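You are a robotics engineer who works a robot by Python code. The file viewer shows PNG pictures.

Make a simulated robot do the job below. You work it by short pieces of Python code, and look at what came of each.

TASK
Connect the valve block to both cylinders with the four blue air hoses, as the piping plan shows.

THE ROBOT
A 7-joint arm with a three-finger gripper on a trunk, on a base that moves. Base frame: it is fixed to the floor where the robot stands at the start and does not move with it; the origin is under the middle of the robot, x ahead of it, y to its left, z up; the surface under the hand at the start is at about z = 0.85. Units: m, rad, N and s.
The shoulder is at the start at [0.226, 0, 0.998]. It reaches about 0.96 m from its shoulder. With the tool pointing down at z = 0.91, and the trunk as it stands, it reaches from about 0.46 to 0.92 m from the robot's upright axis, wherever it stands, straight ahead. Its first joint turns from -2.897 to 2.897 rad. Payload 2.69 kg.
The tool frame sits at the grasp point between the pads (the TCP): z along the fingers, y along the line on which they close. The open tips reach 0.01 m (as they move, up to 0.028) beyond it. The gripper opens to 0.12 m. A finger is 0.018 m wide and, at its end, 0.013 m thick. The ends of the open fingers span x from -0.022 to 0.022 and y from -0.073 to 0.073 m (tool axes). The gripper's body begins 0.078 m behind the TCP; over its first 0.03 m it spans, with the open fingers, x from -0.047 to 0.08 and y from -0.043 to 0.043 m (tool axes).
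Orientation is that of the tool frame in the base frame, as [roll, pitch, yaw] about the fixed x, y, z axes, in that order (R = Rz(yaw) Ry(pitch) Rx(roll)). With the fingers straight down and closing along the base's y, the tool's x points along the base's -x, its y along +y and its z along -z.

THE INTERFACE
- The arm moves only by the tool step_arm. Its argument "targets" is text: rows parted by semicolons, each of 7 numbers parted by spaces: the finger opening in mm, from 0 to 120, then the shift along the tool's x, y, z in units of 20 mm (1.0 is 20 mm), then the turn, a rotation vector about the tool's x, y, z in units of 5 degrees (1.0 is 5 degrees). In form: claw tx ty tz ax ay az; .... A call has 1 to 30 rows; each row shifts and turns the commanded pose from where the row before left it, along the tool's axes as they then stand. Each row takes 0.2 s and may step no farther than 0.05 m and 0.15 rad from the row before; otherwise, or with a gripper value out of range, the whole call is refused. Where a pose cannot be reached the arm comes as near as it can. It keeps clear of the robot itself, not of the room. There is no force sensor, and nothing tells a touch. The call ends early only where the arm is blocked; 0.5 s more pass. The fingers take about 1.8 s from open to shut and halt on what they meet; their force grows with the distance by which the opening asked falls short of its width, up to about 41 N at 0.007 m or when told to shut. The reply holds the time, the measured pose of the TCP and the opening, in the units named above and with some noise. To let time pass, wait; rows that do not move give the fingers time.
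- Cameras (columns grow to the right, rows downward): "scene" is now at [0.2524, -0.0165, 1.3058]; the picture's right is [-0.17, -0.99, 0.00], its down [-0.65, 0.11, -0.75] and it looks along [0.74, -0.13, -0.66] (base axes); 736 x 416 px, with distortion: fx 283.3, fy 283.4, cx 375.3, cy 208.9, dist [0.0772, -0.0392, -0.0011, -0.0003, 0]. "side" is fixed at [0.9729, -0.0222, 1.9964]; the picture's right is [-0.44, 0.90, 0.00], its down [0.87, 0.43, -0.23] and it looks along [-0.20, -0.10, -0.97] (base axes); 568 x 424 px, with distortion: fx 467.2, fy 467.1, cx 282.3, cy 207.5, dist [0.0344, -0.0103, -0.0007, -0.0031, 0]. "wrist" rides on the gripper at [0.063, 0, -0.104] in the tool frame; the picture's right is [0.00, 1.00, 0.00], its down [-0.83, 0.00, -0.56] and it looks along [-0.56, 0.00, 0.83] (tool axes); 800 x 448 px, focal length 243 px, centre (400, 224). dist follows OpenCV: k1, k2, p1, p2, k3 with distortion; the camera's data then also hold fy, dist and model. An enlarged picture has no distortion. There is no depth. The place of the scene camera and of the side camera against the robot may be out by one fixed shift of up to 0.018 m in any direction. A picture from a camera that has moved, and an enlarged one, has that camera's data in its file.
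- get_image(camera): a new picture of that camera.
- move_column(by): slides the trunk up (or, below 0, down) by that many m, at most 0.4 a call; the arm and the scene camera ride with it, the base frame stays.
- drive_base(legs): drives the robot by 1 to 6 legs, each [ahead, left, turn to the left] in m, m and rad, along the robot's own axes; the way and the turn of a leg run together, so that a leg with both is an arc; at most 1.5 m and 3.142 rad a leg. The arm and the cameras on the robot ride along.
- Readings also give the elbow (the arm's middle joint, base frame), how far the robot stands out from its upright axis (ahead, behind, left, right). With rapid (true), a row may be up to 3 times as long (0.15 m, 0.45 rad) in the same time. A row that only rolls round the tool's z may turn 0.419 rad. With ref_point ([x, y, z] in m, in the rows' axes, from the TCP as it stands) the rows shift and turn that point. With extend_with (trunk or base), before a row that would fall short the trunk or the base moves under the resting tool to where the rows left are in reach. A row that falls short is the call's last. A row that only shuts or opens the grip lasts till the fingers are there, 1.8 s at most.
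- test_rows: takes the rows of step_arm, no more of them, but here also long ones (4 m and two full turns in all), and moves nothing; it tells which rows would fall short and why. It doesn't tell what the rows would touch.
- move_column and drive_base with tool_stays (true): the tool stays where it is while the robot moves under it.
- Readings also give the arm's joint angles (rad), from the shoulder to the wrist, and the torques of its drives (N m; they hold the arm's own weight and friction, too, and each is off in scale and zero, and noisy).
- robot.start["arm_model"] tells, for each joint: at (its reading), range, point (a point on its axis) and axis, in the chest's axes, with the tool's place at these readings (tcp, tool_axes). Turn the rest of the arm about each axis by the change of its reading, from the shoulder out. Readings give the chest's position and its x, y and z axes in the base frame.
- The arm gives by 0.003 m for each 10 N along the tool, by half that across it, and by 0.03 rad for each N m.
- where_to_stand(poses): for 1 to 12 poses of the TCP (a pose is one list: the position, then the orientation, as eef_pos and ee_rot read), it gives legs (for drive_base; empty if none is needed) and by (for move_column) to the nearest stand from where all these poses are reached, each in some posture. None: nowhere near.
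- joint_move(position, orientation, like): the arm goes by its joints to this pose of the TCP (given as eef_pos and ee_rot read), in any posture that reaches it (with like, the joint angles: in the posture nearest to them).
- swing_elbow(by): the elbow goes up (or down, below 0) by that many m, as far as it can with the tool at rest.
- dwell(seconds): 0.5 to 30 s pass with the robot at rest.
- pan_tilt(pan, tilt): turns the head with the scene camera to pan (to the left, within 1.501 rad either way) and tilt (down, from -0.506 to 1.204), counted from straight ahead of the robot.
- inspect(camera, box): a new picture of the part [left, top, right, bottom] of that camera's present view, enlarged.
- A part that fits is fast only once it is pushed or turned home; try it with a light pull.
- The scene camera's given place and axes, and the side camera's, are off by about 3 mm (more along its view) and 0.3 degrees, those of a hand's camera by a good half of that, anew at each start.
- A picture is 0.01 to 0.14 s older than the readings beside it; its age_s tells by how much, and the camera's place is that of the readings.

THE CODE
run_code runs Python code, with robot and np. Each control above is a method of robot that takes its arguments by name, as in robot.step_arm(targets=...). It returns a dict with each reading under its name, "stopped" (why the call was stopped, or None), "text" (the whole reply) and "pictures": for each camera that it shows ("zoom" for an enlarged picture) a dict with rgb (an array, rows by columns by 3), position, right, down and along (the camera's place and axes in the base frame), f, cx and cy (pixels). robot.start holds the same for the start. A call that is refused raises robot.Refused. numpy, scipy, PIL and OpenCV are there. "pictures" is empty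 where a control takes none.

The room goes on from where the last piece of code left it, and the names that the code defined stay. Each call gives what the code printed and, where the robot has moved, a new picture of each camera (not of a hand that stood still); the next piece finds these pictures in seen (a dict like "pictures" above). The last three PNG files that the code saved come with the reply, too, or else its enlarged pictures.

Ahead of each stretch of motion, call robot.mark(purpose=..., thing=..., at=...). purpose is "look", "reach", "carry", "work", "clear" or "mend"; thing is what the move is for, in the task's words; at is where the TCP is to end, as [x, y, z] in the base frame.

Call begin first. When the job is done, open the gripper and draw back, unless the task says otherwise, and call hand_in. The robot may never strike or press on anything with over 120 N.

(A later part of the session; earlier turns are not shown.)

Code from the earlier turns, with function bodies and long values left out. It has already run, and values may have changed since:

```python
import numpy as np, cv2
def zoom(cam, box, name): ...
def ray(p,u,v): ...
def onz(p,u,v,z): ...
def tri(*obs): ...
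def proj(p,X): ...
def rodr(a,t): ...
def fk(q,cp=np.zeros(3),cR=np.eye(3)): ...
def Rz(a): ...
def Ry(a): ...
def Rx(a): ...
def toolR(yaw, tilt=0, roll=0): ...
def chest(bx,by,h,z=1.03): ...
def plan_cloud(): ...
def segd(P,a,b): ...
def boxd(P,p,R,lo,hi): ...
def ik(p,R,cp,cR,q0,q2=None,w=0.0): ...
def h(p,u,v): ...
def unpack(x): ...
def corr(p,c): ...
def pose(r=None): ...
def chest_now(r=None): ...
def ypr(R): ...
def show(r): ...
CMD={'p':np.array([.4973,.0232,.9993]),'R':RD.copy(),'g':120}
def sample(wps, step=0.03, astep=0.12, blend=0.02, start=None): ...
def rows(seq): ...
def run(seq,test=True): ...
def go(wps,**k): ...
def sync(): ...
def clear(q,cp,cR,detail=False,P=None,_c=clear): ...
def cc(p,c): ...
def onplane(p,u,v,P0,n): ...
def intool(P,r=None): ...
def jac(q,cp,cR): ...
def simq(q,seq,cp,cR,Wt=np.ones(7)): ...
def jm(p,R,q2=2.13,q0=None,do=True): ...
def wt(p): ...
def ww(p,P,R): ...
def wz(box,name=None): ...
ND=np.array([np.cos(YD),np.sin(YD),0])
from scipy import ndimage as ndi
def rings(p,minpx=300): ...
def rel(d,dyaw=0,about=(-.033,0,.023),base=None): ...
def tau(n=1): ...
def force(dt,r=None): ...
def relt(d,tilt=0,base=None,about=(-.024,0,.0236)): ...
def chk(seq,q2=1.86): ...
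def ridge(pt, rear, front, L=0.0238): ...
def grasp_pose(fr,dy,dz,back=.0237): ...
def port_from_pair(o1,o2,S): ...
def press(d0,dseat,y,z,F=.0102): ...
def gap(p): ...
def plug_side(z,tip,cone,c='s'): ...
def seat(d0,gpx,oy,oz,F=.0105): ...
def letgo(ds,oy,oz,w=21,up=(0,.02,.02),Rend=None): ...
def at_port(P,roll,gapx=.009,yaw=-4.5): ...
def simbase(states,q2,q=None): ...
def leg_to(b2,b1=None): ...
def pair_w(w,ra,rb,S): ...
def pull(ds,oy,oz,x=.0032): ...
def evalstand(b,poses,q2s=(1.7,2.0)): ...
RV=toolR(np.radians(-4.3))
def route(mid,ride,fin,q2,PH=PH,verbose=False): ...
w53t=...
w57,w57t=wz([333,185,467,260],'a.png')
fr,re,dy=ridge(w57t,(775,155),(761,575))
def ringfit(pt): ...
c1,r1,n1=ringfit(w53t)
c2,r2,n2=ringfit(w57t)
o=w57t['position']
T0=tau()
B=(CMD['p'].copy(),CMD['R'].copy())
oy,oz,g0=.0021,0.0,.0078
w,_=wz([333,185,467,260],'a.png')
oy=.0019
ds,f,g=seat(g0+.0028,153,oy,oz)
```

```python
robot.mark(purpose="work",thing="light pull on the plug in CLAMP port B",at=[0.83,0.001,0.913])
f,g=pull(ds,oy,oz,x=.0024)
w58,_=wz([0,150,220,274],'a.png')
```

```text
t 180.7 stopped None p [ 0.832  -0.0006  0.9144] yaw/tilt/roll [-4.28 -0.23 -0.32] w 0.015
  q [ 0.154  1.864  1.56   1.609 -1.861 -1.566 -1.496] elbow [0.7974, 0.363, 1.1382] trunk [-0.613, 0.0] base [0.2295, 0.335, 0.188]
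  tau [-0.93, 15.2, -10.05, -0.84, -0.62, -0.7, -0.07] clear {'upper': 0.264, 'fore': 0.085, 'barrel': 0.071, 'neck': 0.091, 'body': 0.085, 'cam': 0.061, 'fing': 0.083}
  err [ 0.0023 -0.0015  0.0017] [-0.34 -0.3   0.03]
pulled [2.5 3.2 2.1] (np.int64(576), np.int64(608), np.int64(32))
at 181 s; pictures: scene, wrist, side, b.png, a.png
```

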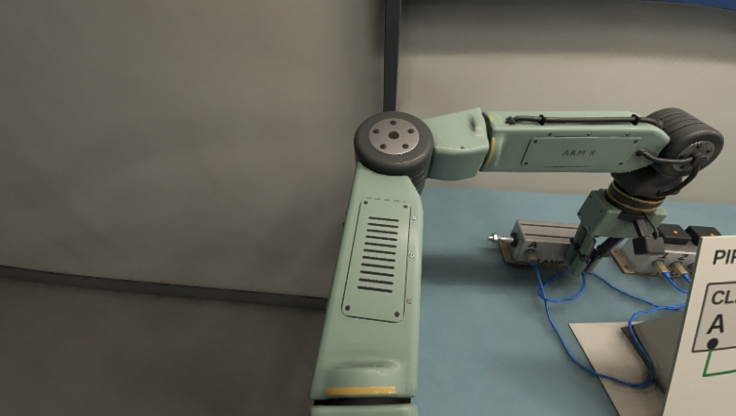

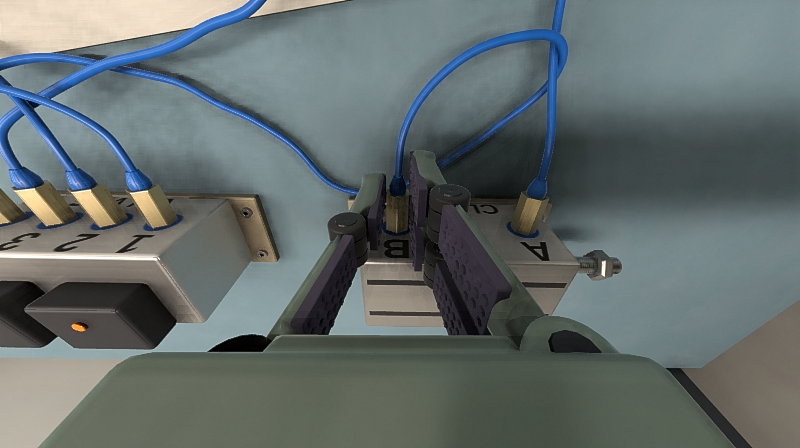

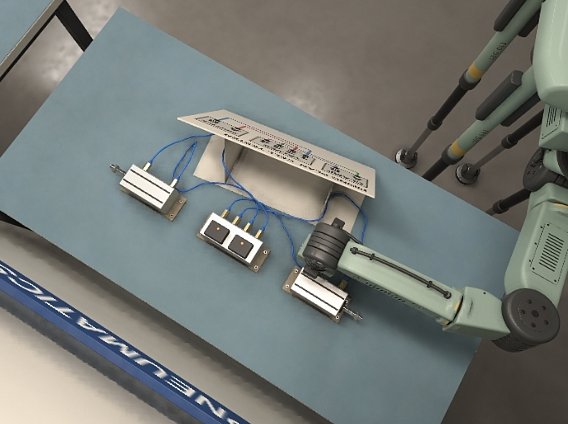

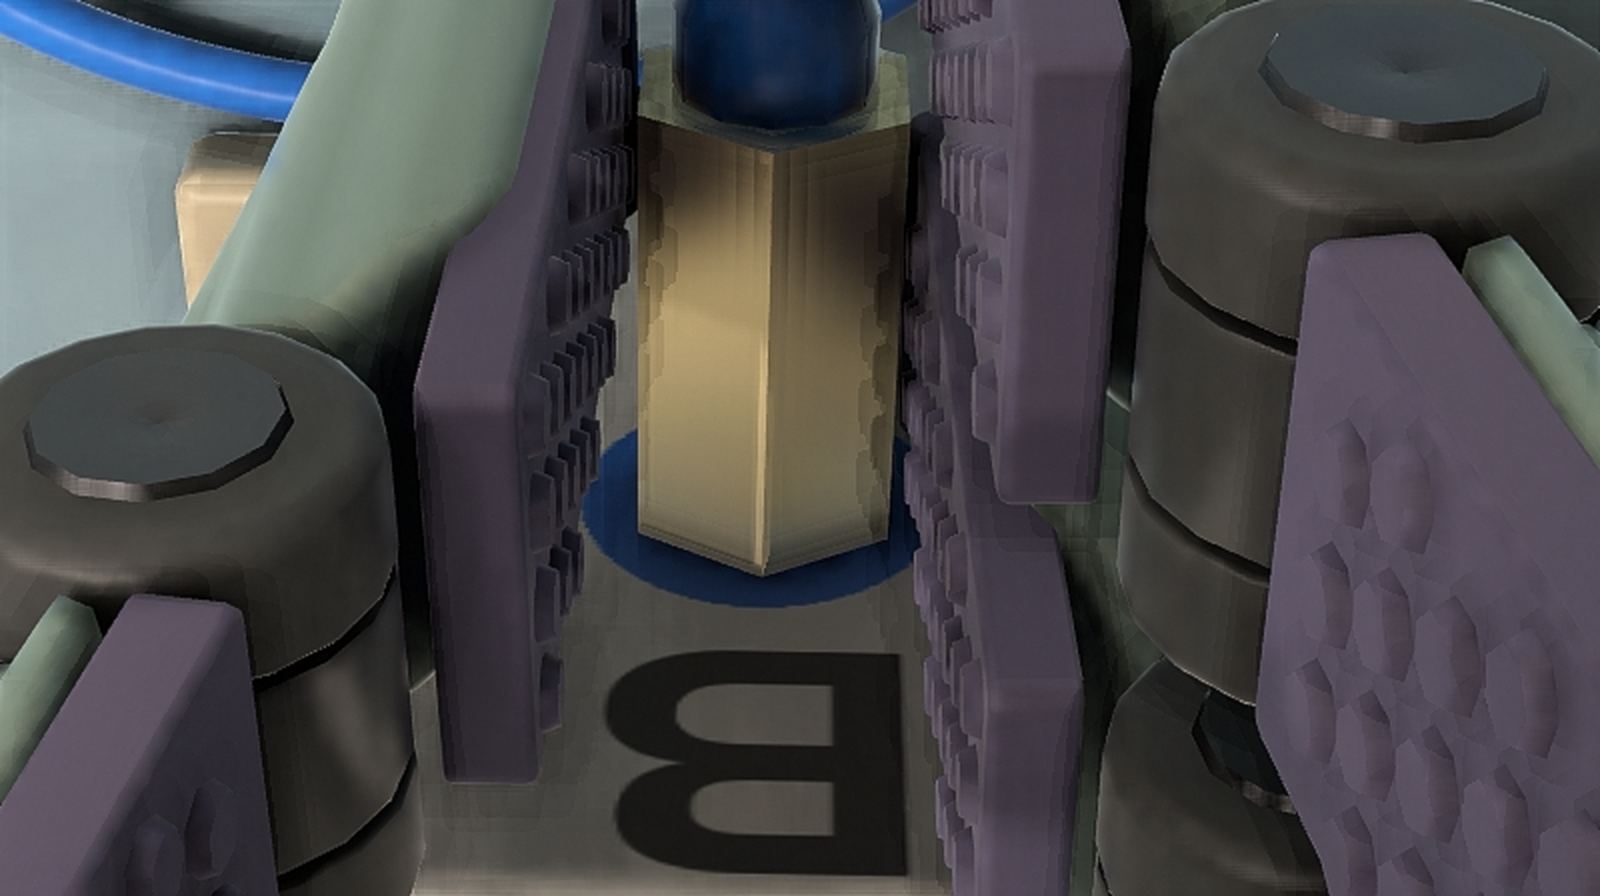

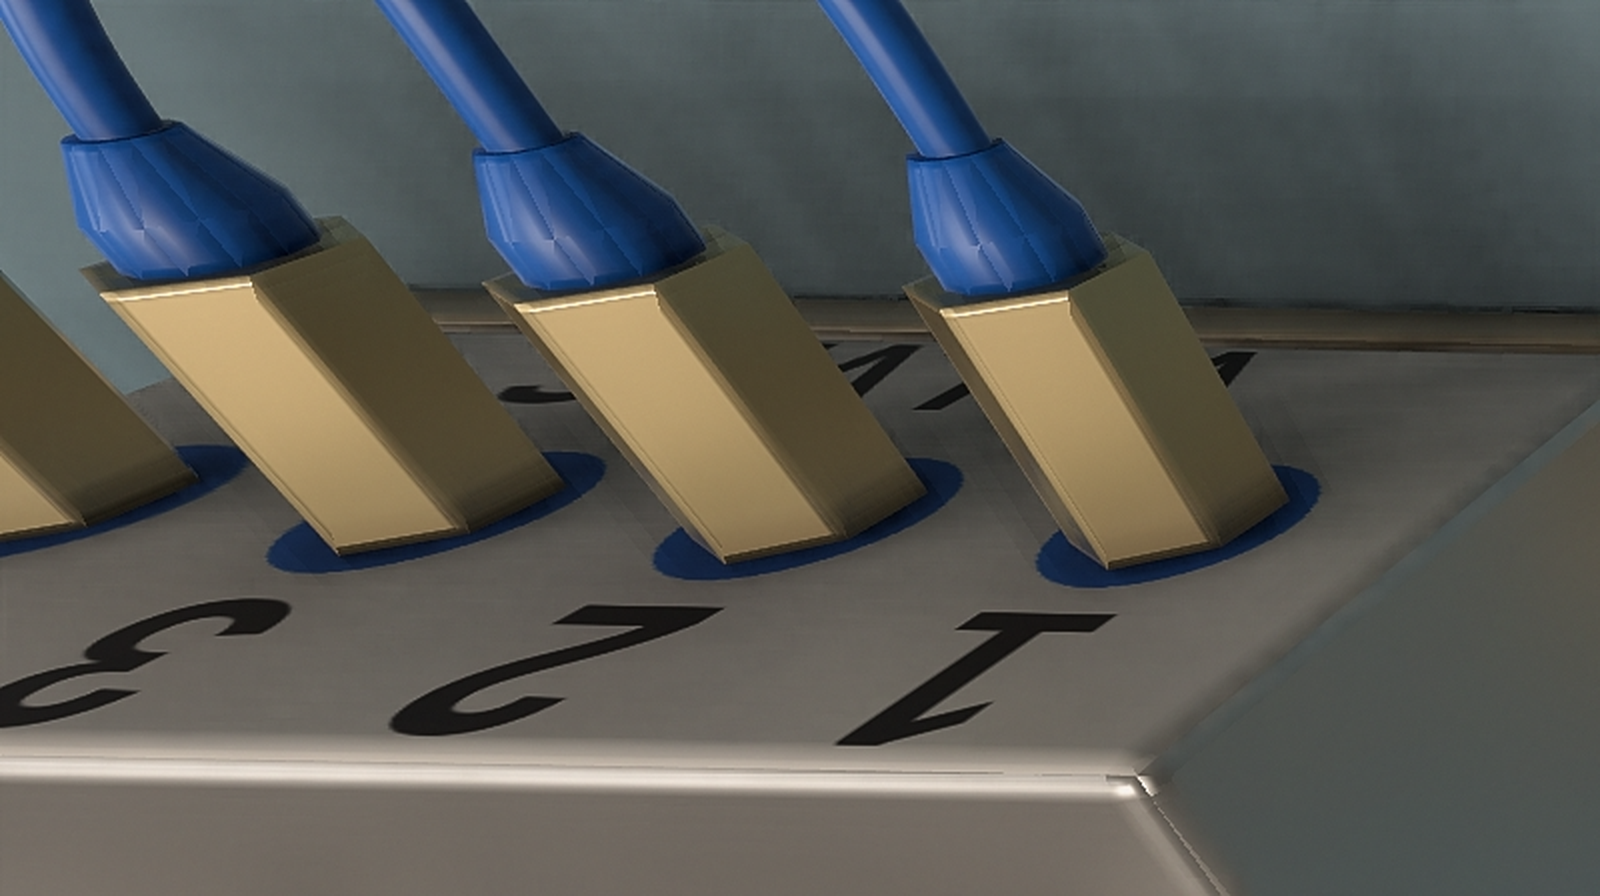

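```python
s1=letgo(ds+.001,oy,oz,w=28,up=(0,.015,.025))
PE=np.array([.79,.24,1.03])
s2=sample([((.825,.11,.99),RV,90),(PE,RV,120)],start=s1[-1],step=.035,blend=.03)
m=min(chk(s1+s2,1.7),chk(s1+s2,2.0))
robot.mark(purpose="clear",thing="plug in CLAMP port B; hand clear of the hoses",at=[float(x) for x in PE])
if m>.025:
    r=run(s1+s2)
    za=zoom('side',[110,120,240,230],'a.png'); zb=zoom('side',[190,170,370,320],'b.png'); zc=zoom('scene',[480,205,736,400],'c.png')
```

```text
min clear {'upper': 0.263, 'fore': 0.087, 'barrel': 0.073, 'neck': 0.09, 'body': 0.077, 'cam': 0.046, 'fing': 0.084} end q [-0.41  1.7   0.99  2.05 -1.99 -2.01 -1.5 ] 0.0
min clear {'upper': 0.263, 'fore': 0.086, 'barrel': 0.073, 'neck': 0.09, 'body': 0.077, 'cam': 0.046, 'fing': 0.084} end q [-0.58  2.    1.15  2.05 -2.15 -1.71 -1.33] 0.0
t 184.1 stopped None p [0.7894 0.24   1.032 ] yaw/tilt/roll [-4.27  0.06  0.15] w 0.1202
  q [-0.548  1.932  1.115  2.051 -2.11  -1.775 -1.374] elbow [0.7155, 0.5825, 1.1784] trunk [-0.613, 0.0] base [0.2292, 0.335, 0.188]
  tau [0.13, 12.08, -8.9, -4.23, -0.03, -0.03, -0.1] clear {'upper': 0.326, 'fore': 0.217, 'barrel': 0.215, 'neck': 0.18, 'body': 0.162, 'cam': 0.185, 'fing': 0.164}
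  err [-0.0006  0.      0.002 ] [0.15 0.05 0.03]
at 184 s; pictures: scene, wrist, side, a.png, b.png, c.png
```

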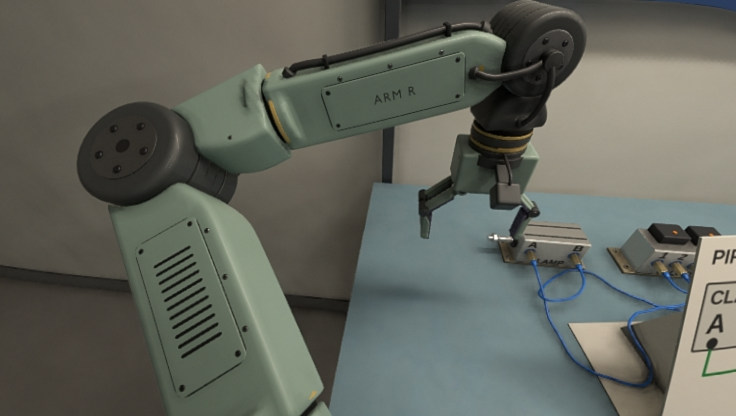

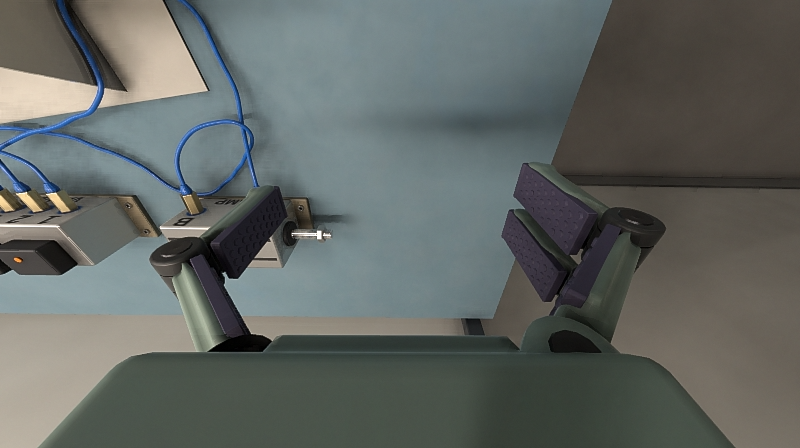

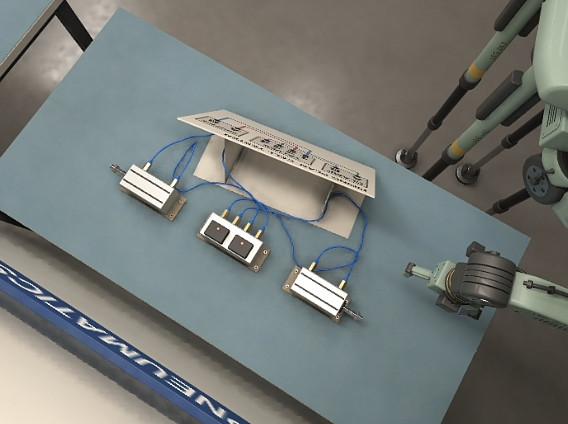

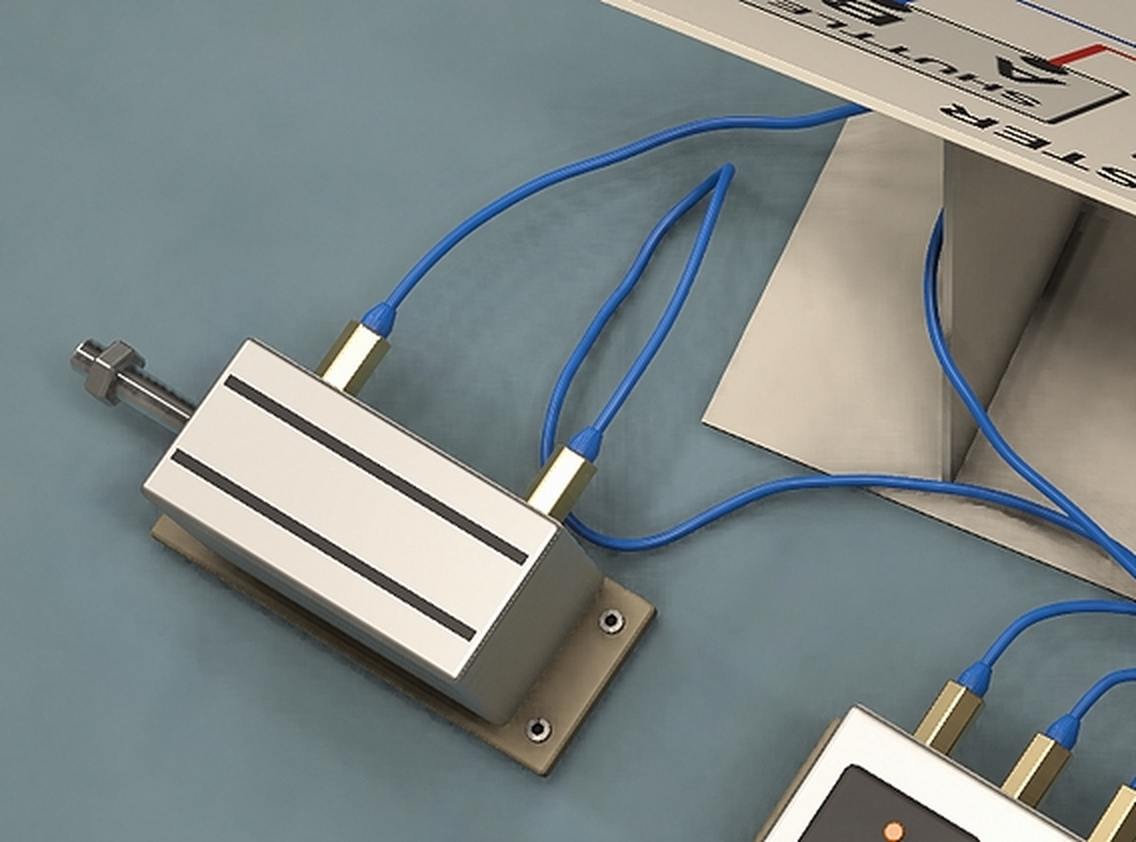

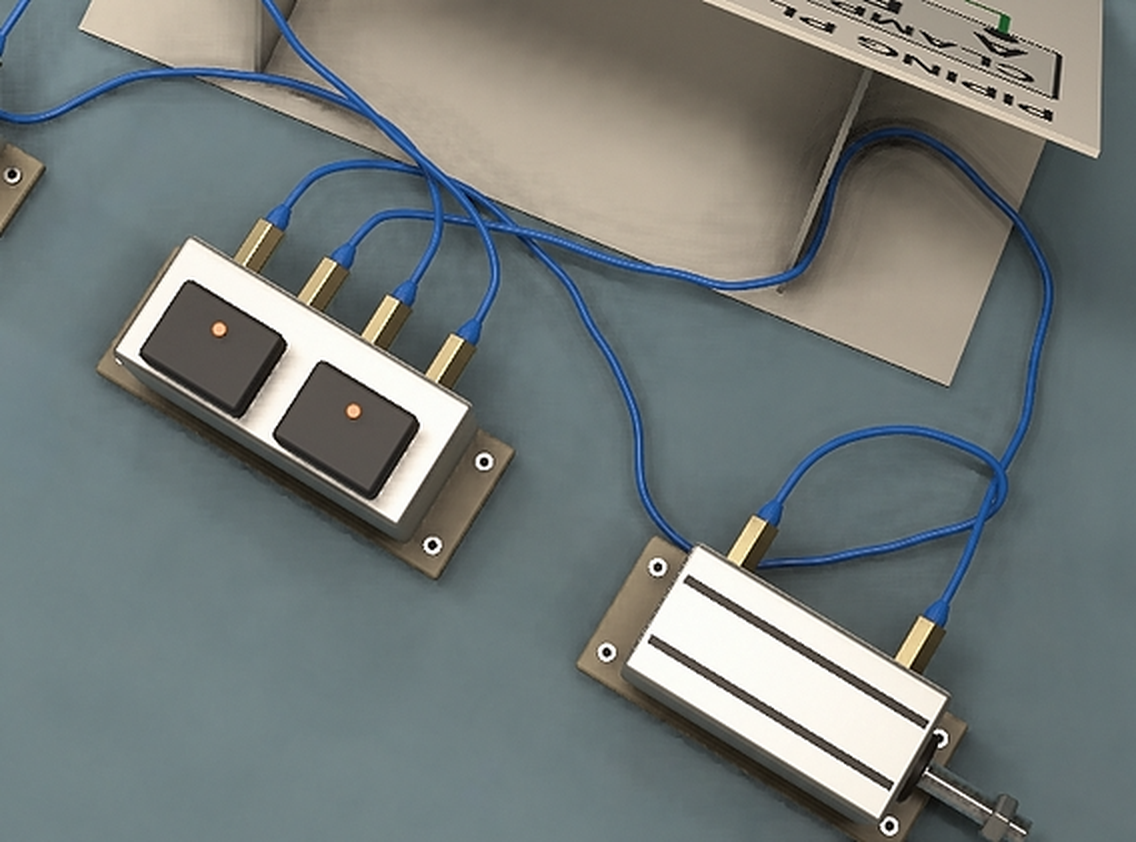

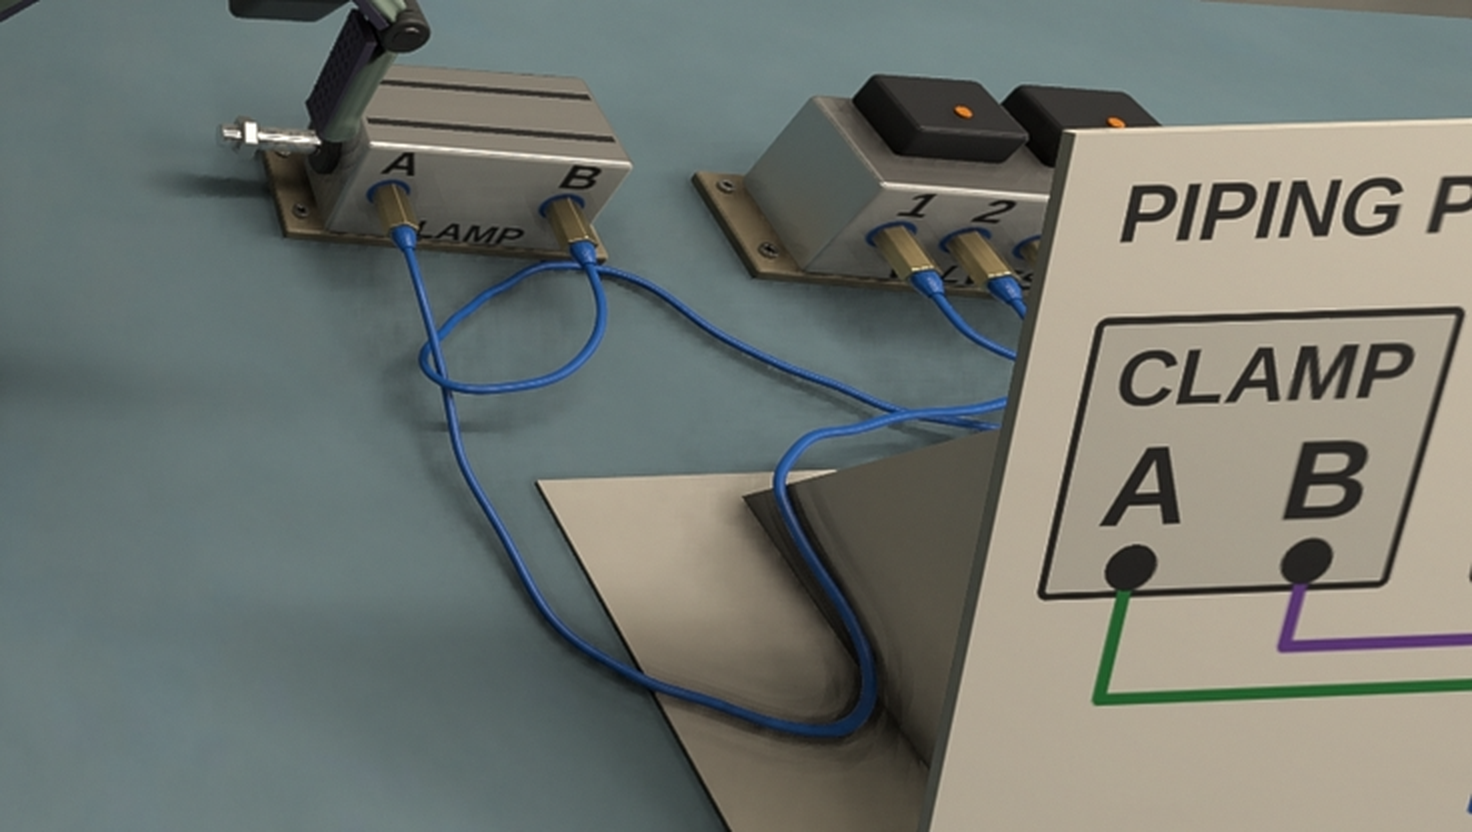

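```python
zd=zoom('side',[120,145,200,205],'a.png'); w59,_=wz([130,150,270,230],'b.png')
def depth(z,pts):
    zs=cc(z,'s'); return [round(float(onz(*h(zs,*p),.889)@ND),4) for p in pts]
print('shuttle B, A, valve 4, 3 (cone end along the ports\' axis)',depth(za,[(386,307),(594,428),(982,665),(1071,718)]))
print('valve 4,3,2,1, clamp B, A',depth(zb,[(284,204),(349,245),(411,283),(476,320),(776,502),(942,598)]))
```

```text
shuttle B, A, valve 4, 3 (cone end along the ports' axis) [0.818, 0.8168, 0.8178, 0.8177]
valve 4,3,2,1, clamp B, A [0.8167, 0.8174, 0.8177, 0.8169, 0.8175, 0.8161]
at 184 s; pictures: a.png, b.png
```

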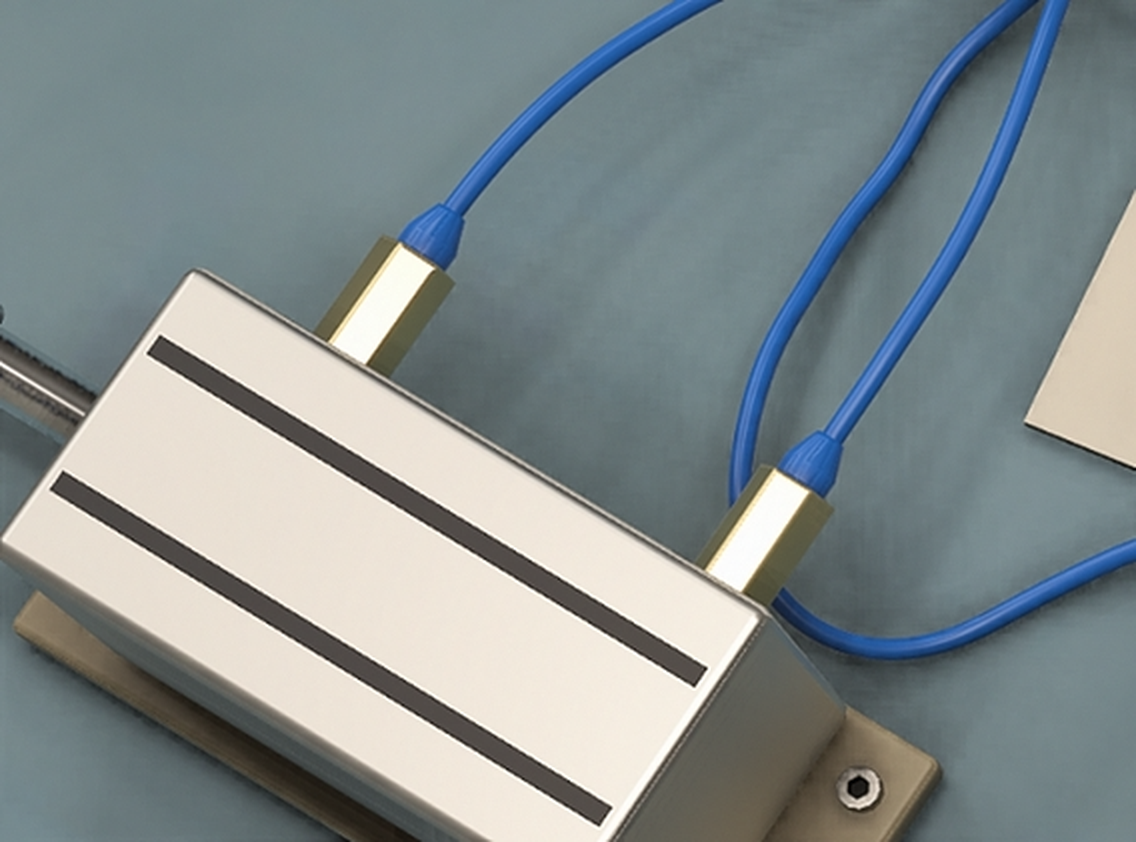

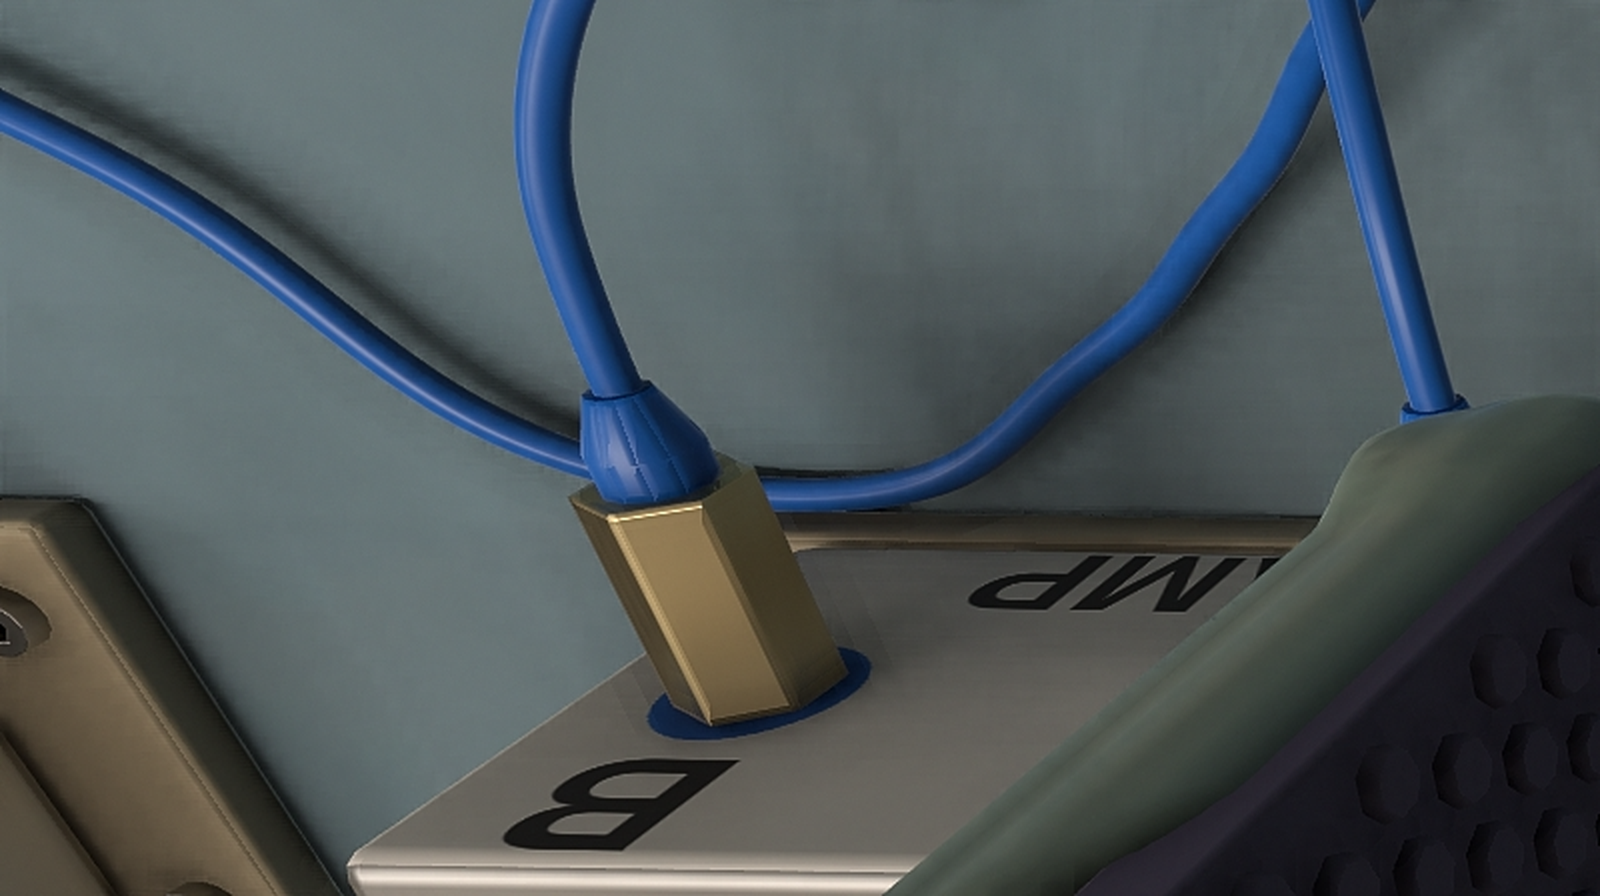

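Request:
hand_in()

```text
Handed in.
```

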